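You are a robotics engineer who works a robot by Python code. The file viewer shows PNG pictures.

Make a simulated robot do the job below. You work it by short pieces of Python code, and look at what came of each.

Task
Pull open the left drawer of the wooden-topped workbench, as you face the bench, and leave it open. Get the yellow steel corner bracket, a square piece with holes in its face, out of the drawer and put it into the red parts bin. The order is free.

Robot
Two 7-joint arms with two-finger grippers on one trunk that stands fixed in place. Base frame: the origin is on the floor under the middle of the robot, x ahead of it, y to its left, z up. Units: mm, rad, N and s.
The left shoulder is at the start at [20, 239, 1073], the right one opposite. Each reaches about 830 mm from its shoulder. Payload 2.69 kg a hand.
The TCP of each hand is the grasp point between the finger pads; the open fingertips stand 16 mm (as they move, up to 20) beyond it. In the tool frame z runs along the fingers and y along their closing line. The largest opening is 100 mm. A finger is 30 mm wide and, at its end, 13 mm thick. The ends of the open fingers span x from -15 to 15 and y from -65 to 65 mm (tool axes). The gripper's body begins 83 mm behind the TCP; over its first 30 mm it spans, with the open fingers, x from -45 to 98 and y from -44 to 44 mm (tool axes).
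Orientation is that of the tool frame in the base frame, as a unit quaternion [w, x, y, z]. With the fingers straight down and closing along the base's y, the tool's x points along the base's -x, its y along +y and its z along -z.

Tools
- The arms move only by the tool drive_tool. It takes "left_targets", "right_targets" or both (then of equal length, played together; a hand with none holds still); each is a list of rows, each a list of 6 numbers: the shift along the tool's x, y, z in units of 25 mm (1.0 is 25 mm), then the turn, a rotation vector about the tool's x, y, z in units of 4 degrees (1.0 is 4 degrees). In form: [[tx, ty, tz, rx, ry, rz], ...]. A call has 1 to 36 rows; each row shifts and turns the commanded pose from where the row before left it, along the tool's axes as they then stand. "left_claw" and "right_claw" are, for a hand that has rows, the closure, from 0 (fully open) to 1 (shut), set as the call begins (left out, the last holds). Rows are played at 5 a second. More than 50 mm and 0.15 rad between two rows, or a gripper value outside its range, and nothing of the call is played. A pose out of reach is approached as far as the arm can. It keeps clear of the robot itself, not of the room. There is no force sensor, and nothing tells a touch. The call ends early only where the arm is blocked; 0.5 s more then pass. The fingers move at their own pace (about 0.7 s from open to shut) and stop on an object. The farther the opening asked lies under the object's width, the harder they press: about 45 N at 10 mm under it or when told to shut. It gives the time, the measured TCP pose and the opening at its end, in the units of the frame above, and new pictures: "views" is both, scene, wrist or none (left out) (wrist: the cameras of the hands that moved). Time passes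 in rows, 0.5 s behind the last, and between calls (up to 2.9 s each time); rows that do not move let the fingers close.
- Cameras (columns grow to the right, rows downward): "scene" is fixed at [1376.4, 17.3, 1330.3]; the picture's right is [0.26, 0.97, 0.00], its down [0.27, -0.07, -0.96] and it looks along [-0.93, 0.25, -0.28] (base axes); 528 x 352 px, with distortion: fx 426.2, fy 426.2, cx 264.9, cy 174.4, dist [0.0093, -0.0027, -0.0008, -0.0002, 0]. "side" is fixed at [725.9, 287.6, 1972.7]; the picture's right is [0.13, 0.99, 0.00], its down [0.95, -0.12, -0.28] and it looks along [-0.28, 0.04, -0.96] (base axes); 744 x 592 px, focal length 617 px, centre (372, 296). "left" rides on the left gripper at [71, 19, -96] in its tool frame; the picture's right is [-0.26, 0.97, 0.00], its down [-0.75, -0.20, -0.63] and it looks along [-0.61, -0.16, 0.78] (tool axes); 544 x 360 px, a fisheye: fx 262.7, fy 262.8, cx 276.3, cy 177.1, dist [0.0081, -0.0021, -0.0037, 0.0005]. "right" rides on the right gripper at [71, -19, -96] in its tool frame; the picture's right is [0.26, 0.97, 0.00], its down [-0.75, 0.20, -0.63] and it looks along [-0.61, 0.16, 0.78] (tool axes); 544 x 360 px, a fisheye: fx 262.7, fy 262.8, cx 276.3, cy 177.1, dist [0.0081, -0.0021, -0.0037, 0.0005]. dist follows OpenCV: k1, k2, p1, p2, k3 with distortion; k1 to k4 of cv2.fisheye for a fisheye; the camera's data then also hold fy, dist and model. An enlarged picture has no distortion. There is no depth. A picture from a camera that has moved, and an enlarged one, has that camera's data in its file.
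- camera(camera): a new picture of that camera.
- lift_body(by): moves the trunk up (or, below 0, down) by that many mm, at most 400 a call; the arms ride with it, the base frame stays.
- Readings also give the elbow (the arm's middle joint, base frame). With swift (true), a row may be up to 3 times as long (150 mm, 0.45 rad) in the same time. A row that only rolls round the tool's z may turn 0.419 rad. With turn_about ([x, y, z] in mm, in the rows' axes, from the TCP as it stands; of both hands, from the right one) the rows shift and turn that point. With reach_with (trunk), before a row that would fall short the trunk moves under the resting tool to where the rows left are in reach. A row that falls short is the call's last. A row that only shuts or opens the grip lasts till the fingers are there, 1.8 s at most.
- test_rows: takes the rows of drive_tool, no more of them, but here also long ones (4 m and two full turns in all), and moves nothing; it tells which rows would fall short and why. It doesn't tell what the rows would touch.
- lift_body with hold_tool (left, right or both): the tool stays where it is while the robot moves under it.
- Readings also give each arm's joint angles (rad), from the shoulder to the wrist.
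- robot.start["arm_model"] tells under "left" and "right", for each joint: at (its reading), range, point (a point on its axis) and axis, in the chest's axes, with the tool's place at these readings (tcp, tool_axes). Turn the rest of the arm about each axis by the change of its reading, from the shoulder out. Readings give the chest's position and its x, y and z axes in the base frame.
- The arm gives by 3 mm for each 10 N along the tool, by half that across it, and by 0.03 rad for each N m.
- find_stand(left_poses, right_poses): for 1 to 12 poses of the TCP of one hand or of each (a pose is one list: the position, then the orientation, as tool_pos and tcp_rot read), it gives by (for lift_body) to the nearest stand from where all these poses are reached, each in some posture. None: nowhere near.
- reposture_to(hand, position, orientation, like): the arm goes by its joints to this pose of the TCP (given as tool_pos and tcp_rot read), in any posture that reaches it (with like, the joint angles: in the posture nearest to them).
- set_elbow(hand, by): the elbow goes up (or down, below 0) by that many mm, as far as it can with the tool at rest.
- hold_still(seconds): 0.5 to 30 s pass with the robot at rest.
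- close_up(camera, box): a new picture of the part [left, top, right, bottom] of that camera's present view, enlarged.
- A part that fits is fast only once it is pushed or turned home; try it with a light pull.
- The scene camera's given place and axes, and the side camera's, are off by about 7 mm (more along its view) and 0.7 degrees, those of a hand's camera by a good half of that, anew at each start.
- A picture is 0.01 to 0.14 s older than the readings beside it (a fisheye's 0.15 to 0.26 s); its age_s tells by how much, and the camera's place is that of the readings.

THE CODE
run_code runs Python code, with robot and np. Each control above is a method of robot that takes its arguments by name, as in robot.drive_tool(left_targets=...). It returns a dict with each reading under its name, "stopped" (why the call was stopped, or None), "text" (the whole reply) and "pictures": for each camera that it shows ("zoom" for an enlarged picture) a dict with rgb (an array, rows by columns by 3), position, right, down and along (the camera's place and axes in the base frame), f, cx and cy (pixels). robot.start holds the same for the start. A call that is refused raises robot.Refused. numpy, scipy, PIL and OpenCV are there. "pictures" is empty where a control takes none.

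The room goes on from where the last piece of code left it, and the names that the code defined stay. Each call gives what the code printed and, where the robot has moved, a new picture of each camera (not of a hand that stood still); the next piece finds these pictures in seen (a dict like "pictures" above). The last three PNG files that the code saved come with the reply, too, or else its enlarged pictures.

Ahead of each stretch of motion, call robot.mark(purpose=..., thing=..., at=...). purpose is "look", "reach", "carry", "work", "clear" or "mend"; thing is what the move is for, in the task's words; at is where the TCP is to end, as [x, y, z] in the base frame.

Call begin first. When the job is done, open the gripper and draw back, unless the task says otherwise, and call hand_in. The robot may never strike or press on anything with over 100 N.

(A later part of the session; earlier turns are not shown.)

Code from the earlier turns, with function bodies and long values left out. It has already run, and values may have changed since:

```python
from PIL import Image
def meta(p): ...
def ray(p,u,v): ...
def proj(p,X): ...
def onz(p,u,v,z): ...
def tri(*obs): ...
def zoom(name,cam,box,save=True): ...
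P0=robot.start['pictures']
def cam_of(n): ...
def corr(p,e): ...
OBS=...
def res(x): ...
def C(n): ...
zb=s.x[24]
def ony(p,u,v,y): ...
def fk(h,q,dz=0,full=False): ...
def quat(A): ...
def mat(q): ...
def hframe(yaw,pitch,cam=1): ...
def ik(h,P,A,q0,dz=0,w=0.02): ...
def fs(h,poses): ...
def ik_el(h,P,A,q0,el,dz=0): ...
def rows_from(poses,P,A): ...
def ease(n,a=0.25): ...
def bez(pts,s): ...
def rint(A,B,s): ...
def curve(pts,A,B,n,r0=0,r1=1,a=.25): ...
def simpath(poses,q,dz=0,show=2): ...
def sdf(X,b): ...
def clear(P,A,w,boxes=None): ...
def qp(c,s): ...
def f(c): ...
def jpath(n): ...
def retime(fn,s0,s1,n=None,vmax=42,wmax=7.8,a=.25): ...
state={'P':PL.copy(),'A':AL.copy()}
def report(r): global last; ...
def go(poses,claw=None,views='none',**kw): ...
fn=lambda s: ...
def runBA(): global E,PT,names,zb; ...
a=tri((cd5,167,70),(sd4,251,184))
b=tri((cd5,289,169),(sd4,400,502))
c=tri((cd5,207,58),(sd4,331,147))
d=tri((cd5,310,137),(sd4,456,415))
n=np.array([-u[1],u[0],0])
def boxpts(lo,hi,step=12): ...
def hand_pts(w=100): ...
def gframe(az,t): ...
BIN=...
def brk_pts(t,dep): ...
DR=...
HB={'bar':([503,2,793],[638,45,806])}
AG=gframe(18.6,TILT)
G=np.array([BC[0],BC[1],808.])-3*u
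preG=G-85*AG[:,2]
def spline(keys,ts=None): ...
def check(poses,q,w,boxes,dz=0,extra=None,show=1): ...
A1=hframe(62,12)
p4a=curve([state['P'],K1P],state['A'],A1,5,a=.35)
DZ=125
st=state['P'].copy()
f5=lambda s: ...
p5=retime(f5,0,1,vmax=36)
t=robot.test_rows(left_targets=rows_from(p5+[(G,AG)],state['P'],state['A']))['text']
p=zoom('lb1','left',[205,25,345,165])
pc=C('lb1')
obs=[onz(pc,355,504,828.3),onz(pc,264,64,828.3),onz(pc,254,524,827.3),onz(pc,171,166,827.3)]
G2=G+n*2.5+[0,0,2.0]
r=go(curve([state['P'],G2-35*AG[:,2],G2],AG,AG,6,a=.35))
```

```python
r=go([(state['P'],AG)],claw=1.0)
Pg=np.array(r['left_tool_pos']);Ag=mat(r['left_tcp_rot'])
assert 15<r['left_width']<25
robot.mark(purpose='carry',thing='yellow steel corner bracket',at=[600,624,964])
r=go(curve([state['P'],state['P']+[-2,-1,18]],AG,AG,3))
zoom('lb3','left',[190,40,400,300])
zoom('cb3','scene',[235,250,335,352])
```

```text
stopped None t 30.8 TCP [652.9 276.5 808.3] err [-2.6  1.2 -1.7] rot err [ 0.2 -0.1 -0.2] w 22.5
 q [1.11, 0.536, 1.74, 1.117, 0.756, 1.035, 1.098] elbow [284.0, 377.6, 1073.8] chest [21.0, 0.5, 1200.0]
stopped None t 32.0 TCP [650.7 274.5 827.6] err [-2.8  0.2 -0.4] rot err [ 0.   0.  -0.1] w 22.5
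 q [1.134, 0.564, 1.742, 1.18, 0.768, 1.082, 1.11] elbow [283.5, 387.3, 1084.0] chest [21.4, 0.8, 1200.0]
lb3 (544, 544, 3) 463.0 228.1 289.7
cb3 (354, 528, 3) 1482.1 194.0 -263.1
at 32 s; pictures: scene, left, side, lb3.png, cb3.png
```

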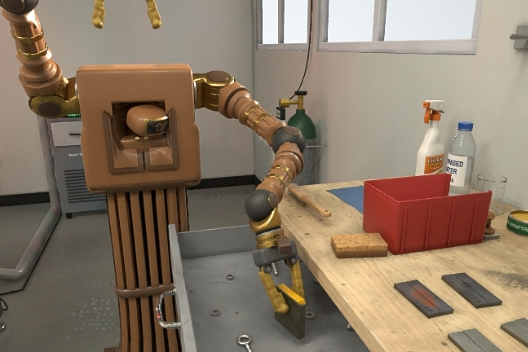

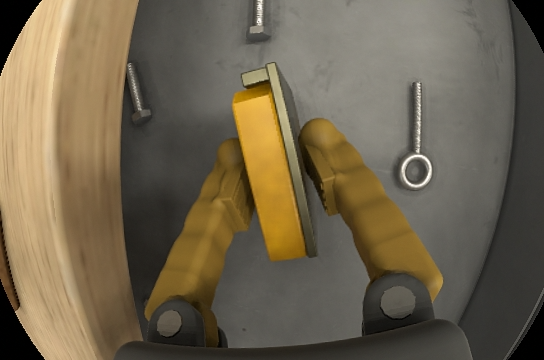

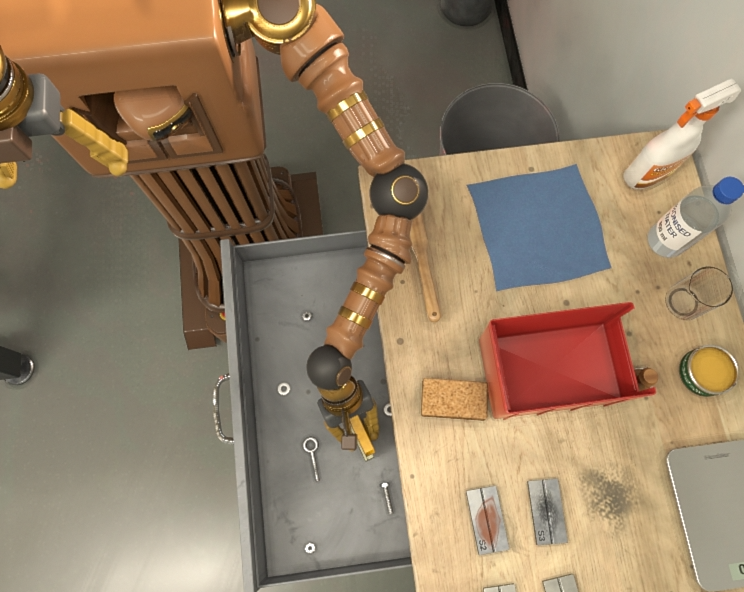

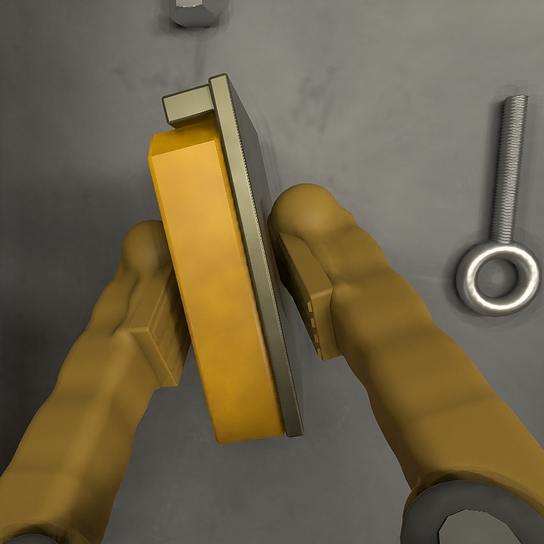

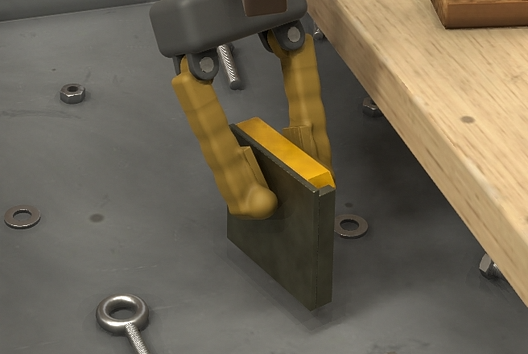

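```python
AB=gframe(70,30);B=np.array([600,624,964.]);above=np.array([594,606,1108.])
st=state['P'].copy()
f6=lambda s:(bez([st,st+[-12,-20,190],[600,320,1150],[590,500,1130],above],s),rint(AG,AB,np.clip((s-.15)/.8,0,1)))
p6=retime(f6,0,1,vmax=32,a=.25)
allb={**{k:v for k,v in DR.items() if k!='bin'},**BIN}
check(p6,np.array(last['left_joint angles']),23,allb,dz=DZ,extra=brk_pts(30,20))
t=robot.test_rows(left_targets=rows_from(p6+curve([above,B],AB,AB,6),state['P'],state['A']))['text'];print(t)
```

```text
0 [653. 274. 836.] [1.15 0.56 1.75 1.17 0.78 1.09 1.1 ] rch 549.0 {'floor': 27, 'top': 26}
1 [652. 272. 849.] [1.17 0.58 1.75 1.21 0.79 1.12 1.1 ] rch 544.0 {'floor': 40, 'top': 27}
2 [650. 271. 869.] [1.19 0.6  1.76 1.26 0.8  1.17 1.1 ] rch 536.0 {'floor': 60, 'top': 27}
3 [648. 271. 895.] [1.23 0.62 1.77 1.32 0.83 1.22 1.1 ] rch 527.0 {'top': 27}
4 [644. 273. 926.] [1.27 0.65 1.79 1.38 0.86 1.29 1.1 ] rch 517.0 {'top': 28}
5 [640. 278. 957.] [1.31 0.67 1.81 1.42 0.88 1.37 1.13] rch 509.0 {'top': 27}
6 [635. 286. 987.] [1.36 0.69 1.83 1.45 0.9  1.45 1.17] rch 504.0 {'top': 30}
7 [ 629.  298. 1016.] [1.4  0.7  1.85 1.47 0.92 1.52 1.2 ] rch 500.0 {'top': 54, 'cork': 61}
8 [ 623.  314. 1043.] [1.44 0.73 1.87 1.48 0.94 1.59 1.23] rch 499.0 {'cork': 59}
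9 [ 618.  334. 1066.] [1.48 0.75 1.88 1.47 0.96 1.65 1.25] rch 499.0 {'cork': 69}
10 [ 612.  358. 1086.] [1.51 0.78 1.9  1.46 0.97 1.7  1.26] rch 502.0 {}
11 [ 607.  385. 1101.] [1.53 0.81 1.91 1.43 0.97 1.73 1.26] rch 507.0 {}
12 [ 603.  415. 1111.] [1.55 0.84 1.91 1.39 0.97 1.75 1.26] rch 514.0 {'w+x': 65, 'w-y': 55}
13 [ 599.  445. 1118.] [1.57 0.86 1.92 1.34 0.96 1.75 1.25] rch 523.0 {'w+x': 50, 'w-y': 36}
14 [ 596.  477. 1121.] [1.58 0.88 1.91 1.28 0.94 1.75 1.23] rch 533.0 {'w+x': 45, 'w-y': 35}
15 [ 595.  508. 1121.] [1.59 0.89 1.91 1.2  0.93 1.73 1.21] rch 546.0 {'w-x': 61, 'w+x': 48, 'w-y': 35}
16 [ 594.  540. 1119.] [1.6  0.89 1.91 1.1  0.91 1.71 1.19] rch 560.0 {'w-x': 55, 'w+x': 48, 'w-y': 33}
17 [ 593.  565. 1115.] [1.61 0.88 1.9  0.99 0.89 1.68 1.17] rch 573.0 {'w-x': 54, 'w+x': 48, 'w-y': 30}
18 [ 593.  585. 1112.] [1.61 0.86 1.89 0.9  0.87 1.65 1.15] rch 584.0 {'w-x': 54, 'w+x': 47, 'w-y': 37}
19 [ 594.  598. 1110.] [1.62 0.85 1.89 0.84 0.87 1.62 1.11] rch 590.0 {'w-x': 53, 'w+x': 46, 'w-y': 46}
20 [ 594.  606. 1108.] [1.62 0.85 1.89 0.81 0.87 1.6  1.08] rch 593.0 {'w-x': 53, 'w+x': 45, 'w-y': 52}
every row is in reach
at 32 s; pictures: scene, side
```

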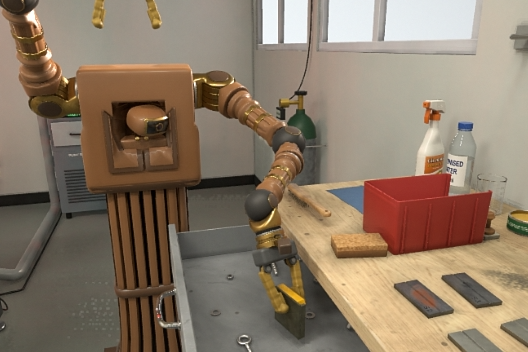

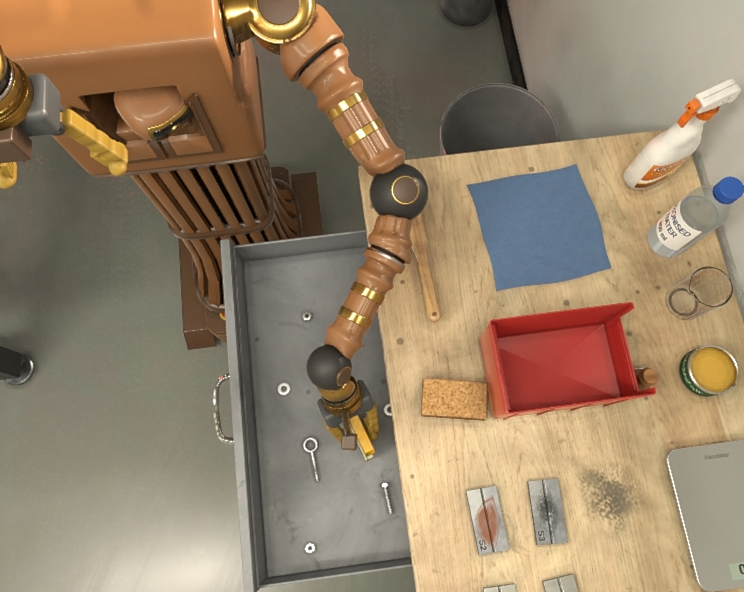

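```python
r=go(p6)
zoom('lbin','left',[100,0,480,340])
zoom('sbin','side',[460,270,680,450])
zoom('rbin','right',[380,110,510,250])
```

```text
stopped None t 37.2 TCP [ 591.8  606.5 1105.2] err [-2.2  0.5 -2.8] rot err [-0.2  0.  -0.1] w 22.5
 q [1.641, 0.874, 1.845, 0.85, 0.908, 1.606, 1.11] elbow [248.2, 470.6, 1219.4] chest [21.7, 0.7, 1195.0]
lbin (544, 544, 3) 244.6 240.1 287.5
sbin (592, 744, 3) 2030.2 -279.2 85.5
rbin (544, 544, 3) 632.0 -263.1 261.1
at 37 s; pictures: scene, left, side, lbin.png, sbin.png, rbin.png
```

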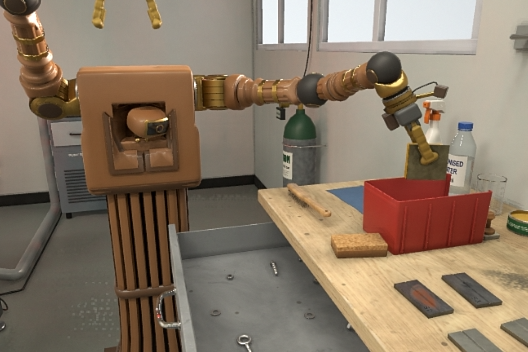

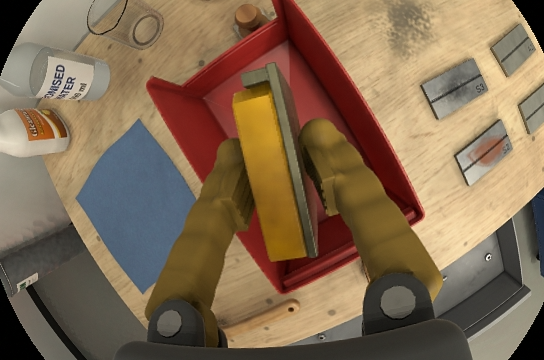

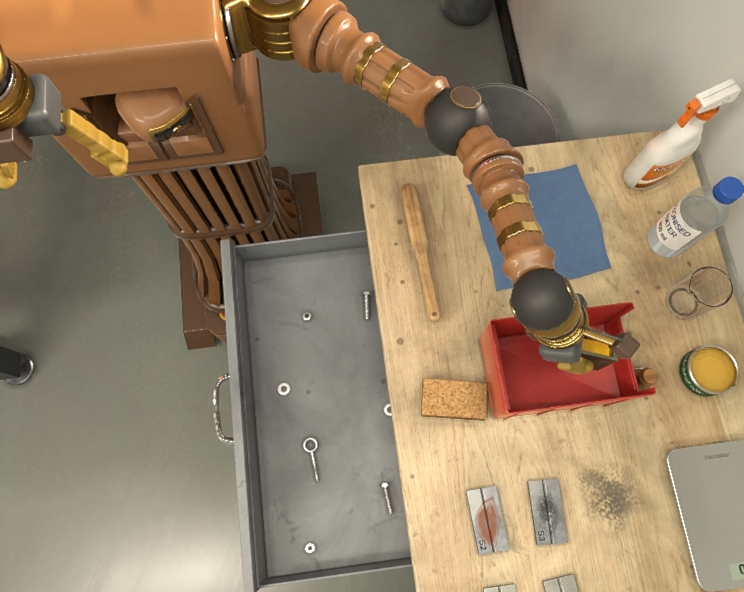

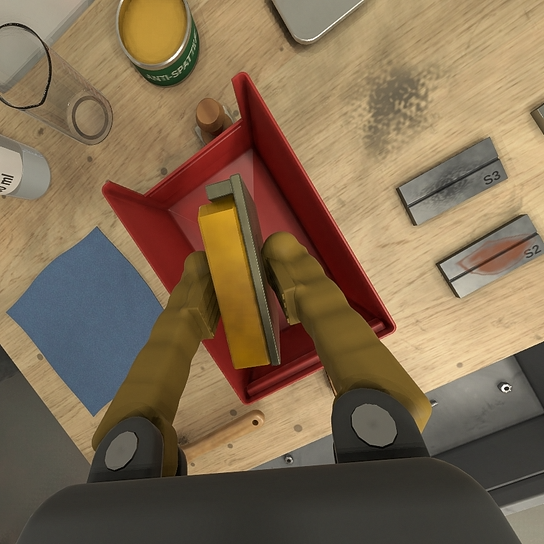

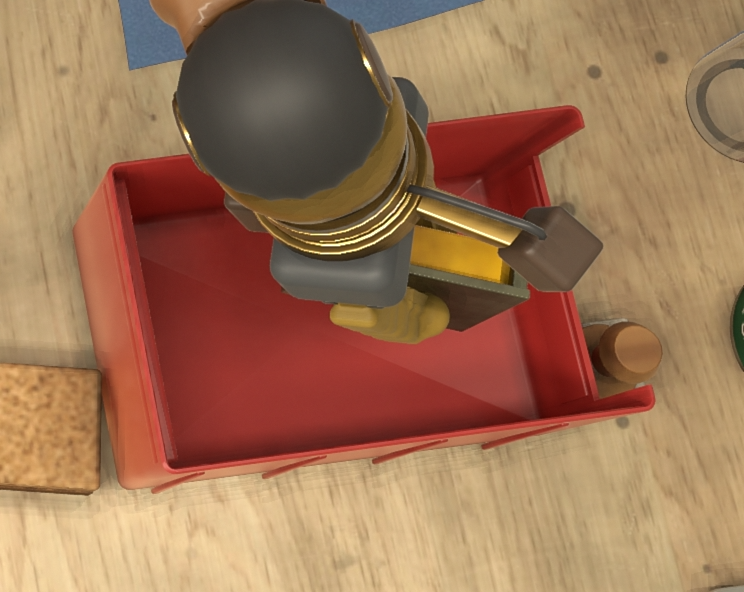

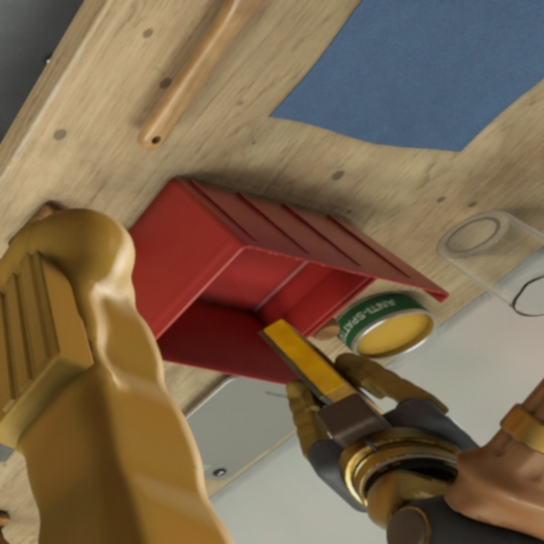

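```python
OBS['bin1']+=[('lbin',248,402)];OBS['bin2']+=[('lbin',396,331)];OBS['bin3']+=[('lbin',241,73)];OBS['bin4']+=[('lbin',105,184)]
OBS['fl1']=[('lbin',170,209),('s2',567,148)];OBS['fl2']=[('lbin',253,148),('s2',612,342)]
OBS['hole']+=[('lbin',255,421)];OBS['cl2']+=[('lbin',178,328)][:0];OBS['S3b']+=[('lbin',508,178)];OBS['cl1']+=[('lbin',95,416)][:0]
OBS['S2a']+=[('lbin',459,297)]
OBS['ba']=[('cd5',167,70),('sd4',251,184),('lb1',355,504),('lb2',312,412)];OBS['bb']=[('cd5',289,169),('sd4',400,502),('lb1',264,64),('lb2',228,21)]
OBS['bc']=[('cd5',207,58),('sd4',331,147),('lb1',254,524),('lb2',218,422)];OBS['bd']=[('cd5',310,137),('sd4',456,415),('lb1',171,166),('lb2',143,111)]
OBS['bbot']=[('cd3',298,322.5),('sd3',403,482)]
runBA()
for k in('bin1','bin2','bin3','bin4','fl1','fl2','hole','S3b','S2a','ba','bb','bc','bd','bbot'):print(k,PT[k].round(1),[tuple((proj(C(n_),PT[k])-[u_,v_]).round().astype(int).tolist()) for n_,u_,v_ in OBS[k]])
print('Pg',Pg)
zoom('cbin','scene',[380,90,480,200])
```

```text
cost 69.70754041812252 256 zb 898.6534443016434
scene [  9.5   3.9 -10.9] [-0.15  0.15  0.27]
side [-3.7  1.4 -8.8] [0.17 0.19 0.05]
left [ 0.8 -4.4 -6.7] [-0.18 -0.35 -0.46]
right [-3.8 -0.6  9.4] [ 0.15 -0.12  0.24]
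bin1 [ 517.4  505.8 1021.8] [(-1, 0), (0, 1), (1, 1), (-5, 1)]
bin2 [ 664.5  505.1 1022.8] [(1, 0), (-1, 1), (-1, 2), (-2, -1)]
bin3 [ 663.2  737.2 1022.5] [(1, -1), (1, 0), (1, 2)]
bin4 [ 519.6  738.4 1022.5] [(2, 2), (-1, 1), (-1, 3)]
fl1 [523.1 734.3 898.5] [(-1, 0), (0, 0)]
fl2 [655.8 727.2 913.5] [(0, 0), (0, 0)]
hole [474.5 429.7 938.5] [(0, 0), (0, 0), (0, 0), (0, -1), (-1, 1)]
S3b [873.3 587.9 907.5] [(-1, 0), (0, 0), (0, 2), (-15, -40)]
S2a [772.6 439.6 904.1] [(0, -1), (0, 2), (1, 2), (0, 2)]
ba [624.4 252.5 823.5] [(-1, 2), (0, 0), (-1, -2), (0, 2)]
bb [705.4 279.6 823.9] [(0, 0), (0, 0), (-2, 0), (2, 1)]
bc [617.7 273.3 822.1] [(0, 1), (0, -1), (-1, -2), (1, 2)]
bd [686.4 296.1 823.4] [(1, 0), (1, -1), (0, -1), (1, 1)]
bbot [705.  328.8 745. ] [(-1, 0), (0, 0)]
Pg [652.9 276.5 808.3]
cbin (354, 528, 3) 1373.4 -267.2 271.4
at 37 s; pictures: cbin.png
```

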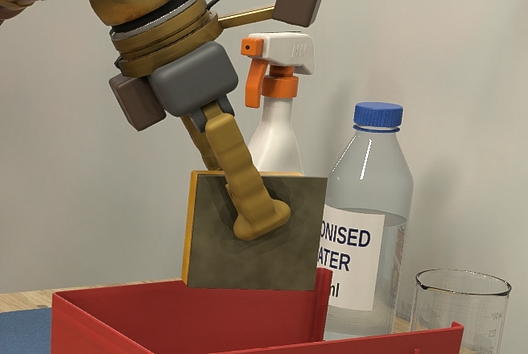

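```python
Pm=np.array(last['left_tool_pos']);Am=mat(last['left_tcp_rot'])
cb=C('cbin')
loc={k:Ag.T@(X-Pg) for k,X in(('a',PT['ba']),('b',PT['bb']),('a0',PT['ba']-[0,0,78.8]),('b0',PT['bb']-[0,0,78.8]))}
nn=Am[:,1]
for k,px in(('a',(197,175)),('b',(326,177)),('a0',(188,287)),('b0',(316,290))):
    X=Pm+Am@loc[k];o,d_=ray(cb,*px);Y=o+d_*((X-o)@nn)/(d_@nn);print(k,X.round(1),Y.round(1))
BIN={'w-x':([516,505,900],[522,738,1025]),'w+x':([660,505,900],[666,738,1025]),'w-y':([516,504,900],[666,516,1025]),'w+y':([516,722,900],[666,740,975])}
sh=np.array([39,239,1195.]);hp=np.vstack([hand_pts(42),brk_pts(30,16)]);best=[]
for az in range(55,80,3):
    A=gframe(az,30);Xr=hp@A.T
    for x in range(595,620,2):
        for y in range(612,645,3):
            P=np.array([x,y,964.]);rch=np.linalg.norm(P-205*A[:,2]-sh)
            if rch<604:best.append((round(float(min(sdf(Xr+P,b).min() for b in BIN.values())),1),az,x,y,round(rch)))
print(sorted(best)[::-1][:6])
```

```text
a [ 592.9  569.4 1120.7] [ 591.8  566.6 1124.5]
b [ 622.   649.6 1120.4] [ 620.8  646.4 1124.4]
a0 [ 592.9  568.8 1041.9] [ 592.4  567.4 1045. ]
b0 [ 622.1  649.  1041.6] [ 622.   648.6 1044.7]
[(15.4, 70, 601, 624, 603), (14.9, 67, 603, 627, 603), (14.9, 67, 603, 624, 602), (14.9, 67, 603, 621, 600), (14.4, 70, 603, 621, 604), (14.4, 70, 601, 621, 602)]
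at 37 s; pictures: none, as the robot has not moved
```

```python
AB2=gframe(68,30);B=np.array([604,624,965.]);st=state['P'].copy()
f7=lambda s:(bez([st,[601,620,1050],[604,624,1010],B+[0,0,8]],s),rint(AB,AB2,min(1,s*2)))
p7=retime(f7,0,1,vmax=24,a=.35)+[(B+[0,0,4],AB2),(B,AB2)]
check(p7,np.array(last['left_joint angles']),23,BIN,dz=DZ,extra=brk_pts(30,16),show=2)
t=robot.test_rows(left_targets=rows_from(p7,state['P'],state['A']))['text'];print(t)
if 'every row' in t:
    robot.mark(purpose='carry',thing='yellow steel corner bracket',at=[602,624,963])
    r=go(p7)
    zoom('lbin2','left',[130,20,430,320])
    zoom('sbin2','side',[460,270,680,450])
```

```text
0 [ 595.  608. 1101.] [1.63 0.86 1.84 0.81 0.9  1.57 1.09] rch 594.0 {'w-x': 49, 'w+x': 42, 'w-y': 49}
2 [ 599.  615. 1064.] [1.56 0.86 1.84 0.78 0.92 1.49 1.09] rch 596.0 {'w-x': 51, 'w+x': 35, 'w-y': 55, 'w+y': 67}
4 [ 603.  622. 1019.] [1.48 0.85 1.84 0.74 0.93 1.39 1.09] rch 599.0 {'w-x': 40, 'w+x': 24, 'w-y': 49, 'w+y': 56}
6 [604. 624. 980.] [1.41 0.83 1.83 0.7  0.93 1.31 1.1 ] rch 603.0 {'w-x': 22, 'w+x': 23, 'w-y': 25, 'w+y': 54}
8 [604. 624. 969.] [1.39 0.82 1.83 0.68 0.93 1.29 1.11] rch 604.0 {'w-x': 17, 'w+x': 23, 'w-y': 20, 'w+y': 54}
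9 [604. 624. 965.] [1.39 0.82 1.83 0.68 0.93 1.28 1.11] rch 604.0 {'w-x': 17, 'w+x': 23, 'w-y': 18, 'w+y': 54}
every row is in reach
stopped None t 39.6 TCP [601.1 624.2 965. ] err [-2.9  0.2  0. ] rot err [0.1 0.1 0.4] w 22.5
 q [1.4, 0.845, 1.805, 0.724, 0.946, 1.297, 1.134] elbow [252.1, 459.4, 1164.0] chest [21.2, 1.7, 1195.3]
lbin2 (544, 544, 3) 364.5 263.0 288.5
sbin2 (592, 744, 3) 2030.2 -279.2 85.5
at 40 s; pictures: scene, left, side, lbin2.png, sbin2.png
```

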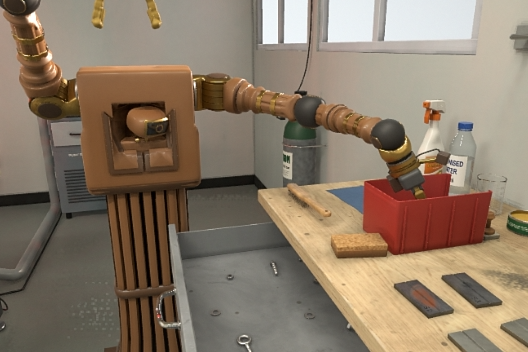

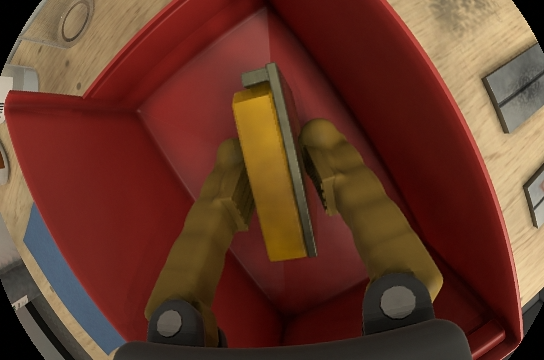

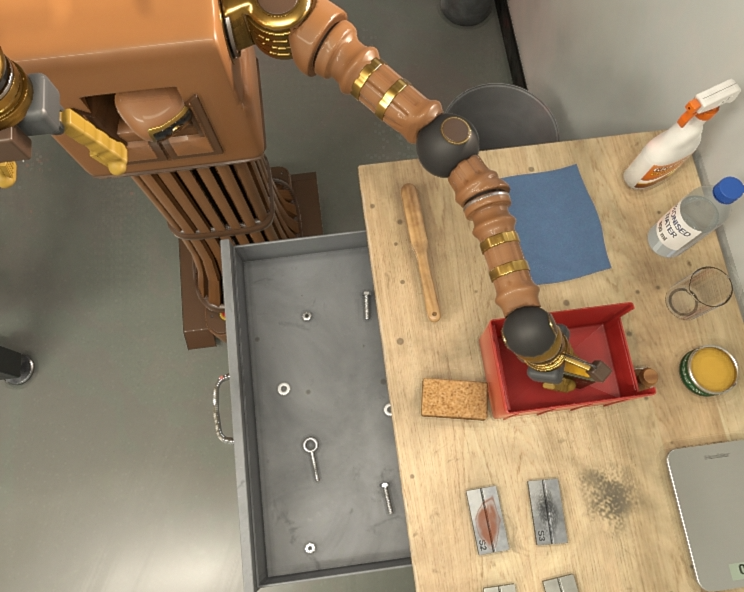

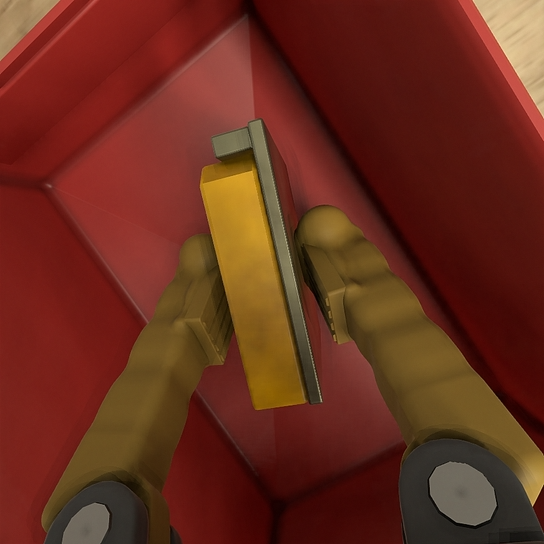

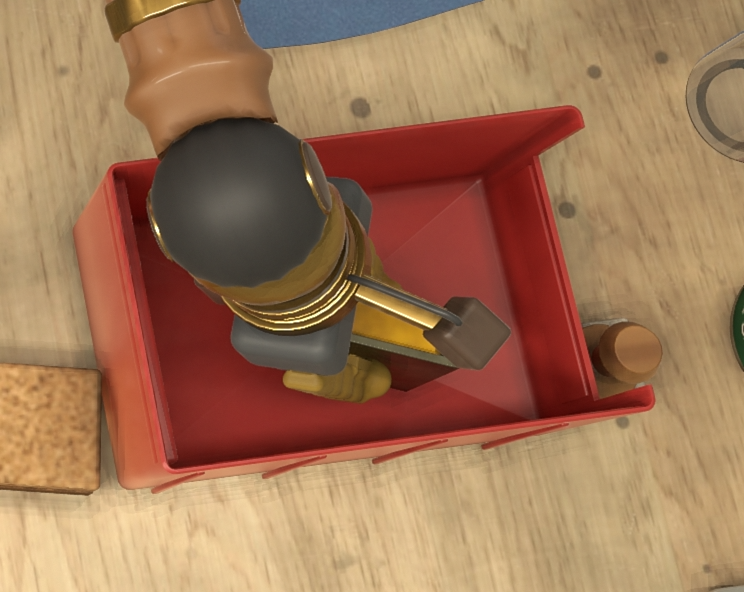

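```python
print('floor1',tri((C('lbin2'),47,184),(C('lbin'),170,209),(C('sbin2'),482,179)))
print('floor2',tri((C('lbin2'),247,13),(C('lbin'),253,148),(C('sbin2'),537,418)))
print('floor3',tri((C('lbin2'),277,503),(C('s2'),300,205))) 
Pm=np.array(last['left_tool_pos']);Am=mat(last['left_tcp_rot'])
for k in('a0','b0'):print(k,(Pm+Am@loc[k]).round(1),proj(C('sbin2'),Pm+Am@loc[k]).round())
print('zb',zb)
p=zoom('sbin3','side',[545,350,625,410]);im=np.clip((p['rgb']/255.)**0.6*255,0,255).astype('uint8');Image.fromarray(im).save('sbin3.png')
```

```text
floor1 (array([525.9, 729.2, 909.5]), [1.0, 1.3, 1.1])
floor2 (array([655.3, 728.7, 909.2]), [0.9, 1.0, 0.3])
floor3 (array([545.9, 536.8, 941.7]), [0.2, 0.2])
a0 [601.2 586.8 901.4] [247. 354.]
b0 [632.4 666.3 901.7] [406. 392.]
zb 898.6534443016434
sbin3 (592, 744, 3) 5740.9 -1608.9 -485.2
at 40 s; pictures: sbin3.png
```

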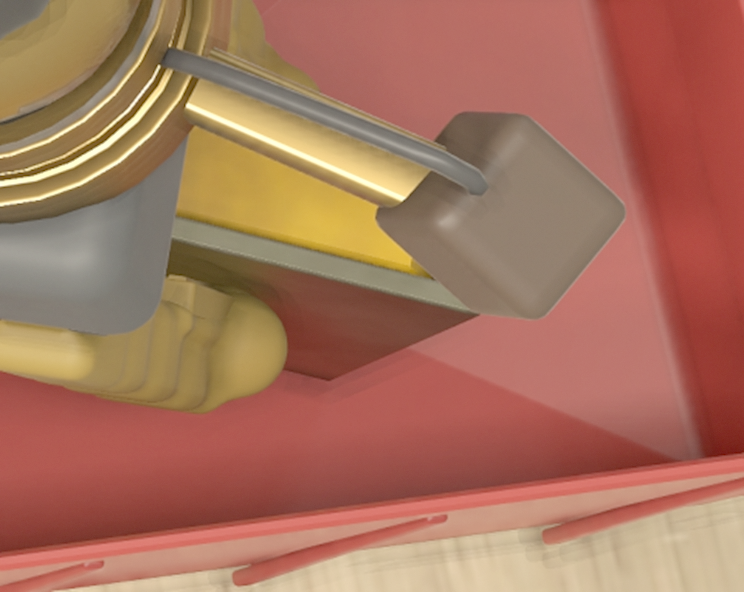

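```python
st=state['P'].copy();end=np.array([565,525,1150.]);ub=np.array([np.cos(np.radians(68)),np.sin(np.radians(68)),0])
f8=lambda s:(bez([st,st+[0,0,70],st+[0,0,170]-25*ub,end],s),AB2)
p8=retime(f8,0,1,vmax=30,a=.3)
check(p8,np.array(last['left_joint angles']),46,BIN,dz=DZ,show=2)
t=robot.test_rows(left_targets=rows_from(p8,state['P'],state['A']))['text'];print(t)
assert 'every row' in t
robot.mark(purpose='clear',thing='yellow steel corner bracket',at=[565,525,1150])
r=go([(st,AB2)],claw=0.54)
assert r['left_width']>40
r=go(p8[:len(p8)],claw=0.54)
zoom('lend','left',[130,0,430,260])
zoom('send','side',[460,270,680,450])
```

```text
0 [604. 624. 974.] [1.41 0.83 1.81 0.69 0.95 1.29 1.11] rch 603.0 {'w-x': 19, 'w+x': 12, 'w-y': 22, 'w+y': 63}
2 [ 602.  619. 1022.] [1.49 0.86 1.81 0.76 0.94 1.4  1.1 ] rch 598.0 {'w-x': 35, 'w+x': 14, 'w-y': 51}
4 [ 596.  603. 1078.] [1.59 0.89 1.82 0.87 0.93 1.53 1.12] rch 587.0 {'w-x': 47, 'w+x': 41}
6 [ 583.  572. 1125.] [1.66 0.91 1.83 1.02 0.94 1.68 1.18] rch 569.0 {}
8 [ 568.  533. 1148.] [1.68 0.94 1.84 1.2  0.96 1.81 1.29] rch 545.0 {}
9 [ 565.  525. 1150.] [1.68 0.94 1.85 1.23 0.97 1.83 1.31] rch 540.0 {}
every row is in reach
stopped None t 40.8 TCP [602.7 624.6 962. ] err [-1.3  0.6 -3. ] rot err [-0.2  0.5  0.3] w 45.6
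 q [1.4, 0.829, 1.806, 0.693, 0.955, 1.292, 1.115] elbow [255.7, 459.2, 1161.5] chest [21.1, 1.8, 1195.2]
stopped None t 43.2 TCP [ 561.8  525.  1147.7] err [-3.2  0.  -2.3] rot err [ 0.   0.1 -0.1] w 45.6
 q [1.667, 0.951, 1.878, 1.264, 0.955, 1.852, 1.311] elbow [231.3, 484.3, 1223.2] chest [21.1, 1.8, 1195.8]
lend (544, 544, 3) 347.6 262.9 369.3
send (592, 744, 3) 2030.2 -279.2 85.5
at 43 s; pictures: scene, left, side, lend.png, send.png
```

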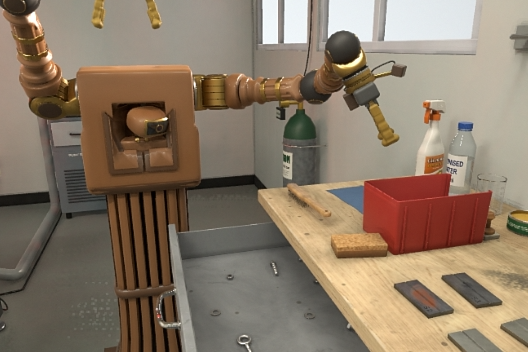

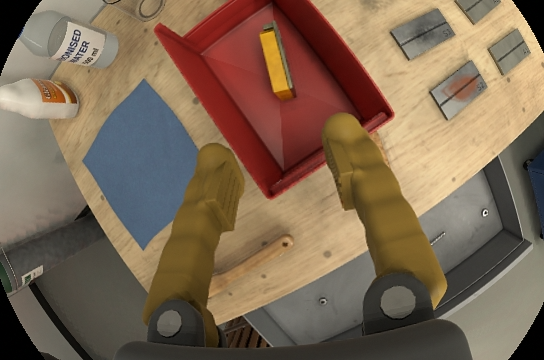

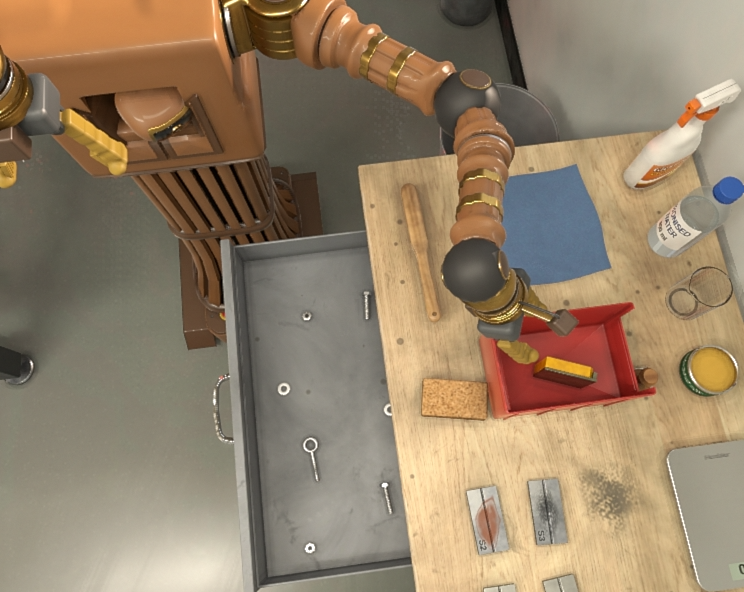

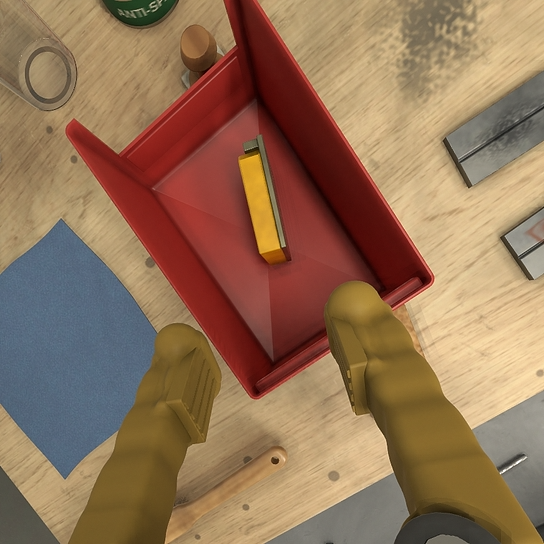

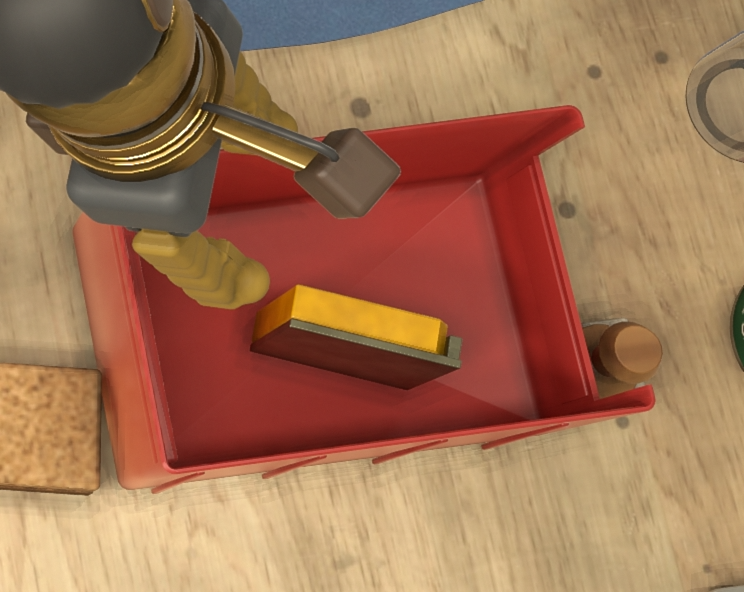

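```python
p=zoom('cend','scene',[150,205,400,352])
p=zoom('rend','right',[250,0,450,210])
now=robot.camera(camera='side')['pictures']['side']['rgb'].astype(float);st0=P0['side']['rgb'].astype(float)
Image.fromarray(np.hstack([st0[:,340:],now[:,340:]]).astype('uint8')).save('cmp.png')
```

```text
cend (354, 528, 3) 901.0 242.6 -24.6
rend (544, 544, 3) 482.7 68.4 472.6
at 43 s; pictures: cend.png, rend.png, cmp.png
```

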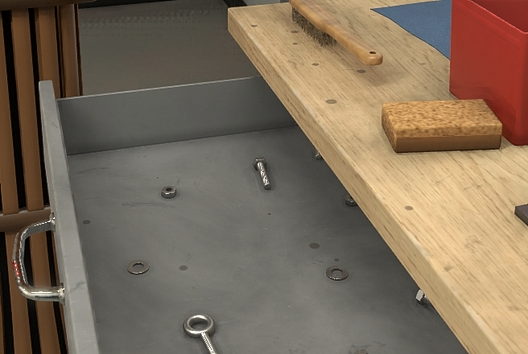

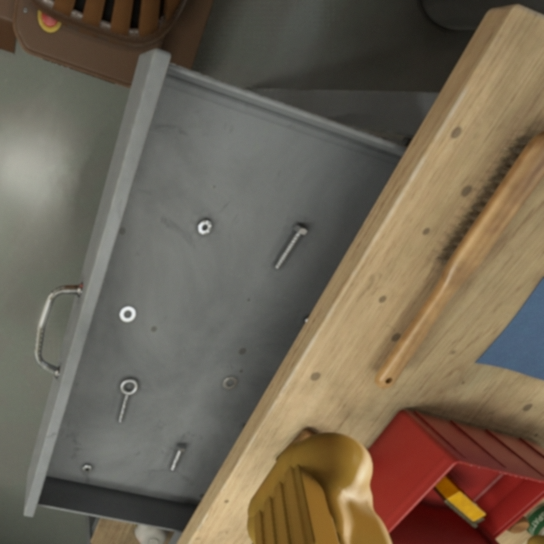

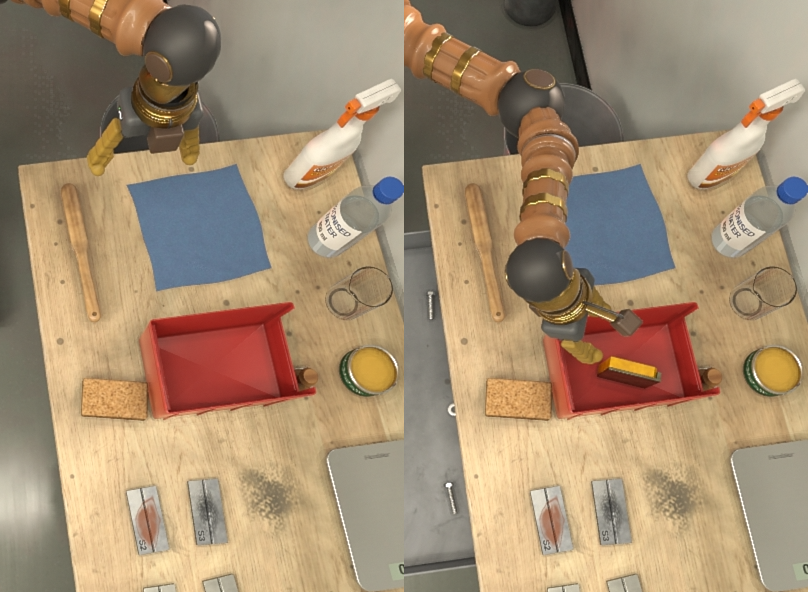

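Request:
hand_in()

```text
Handed in.
```

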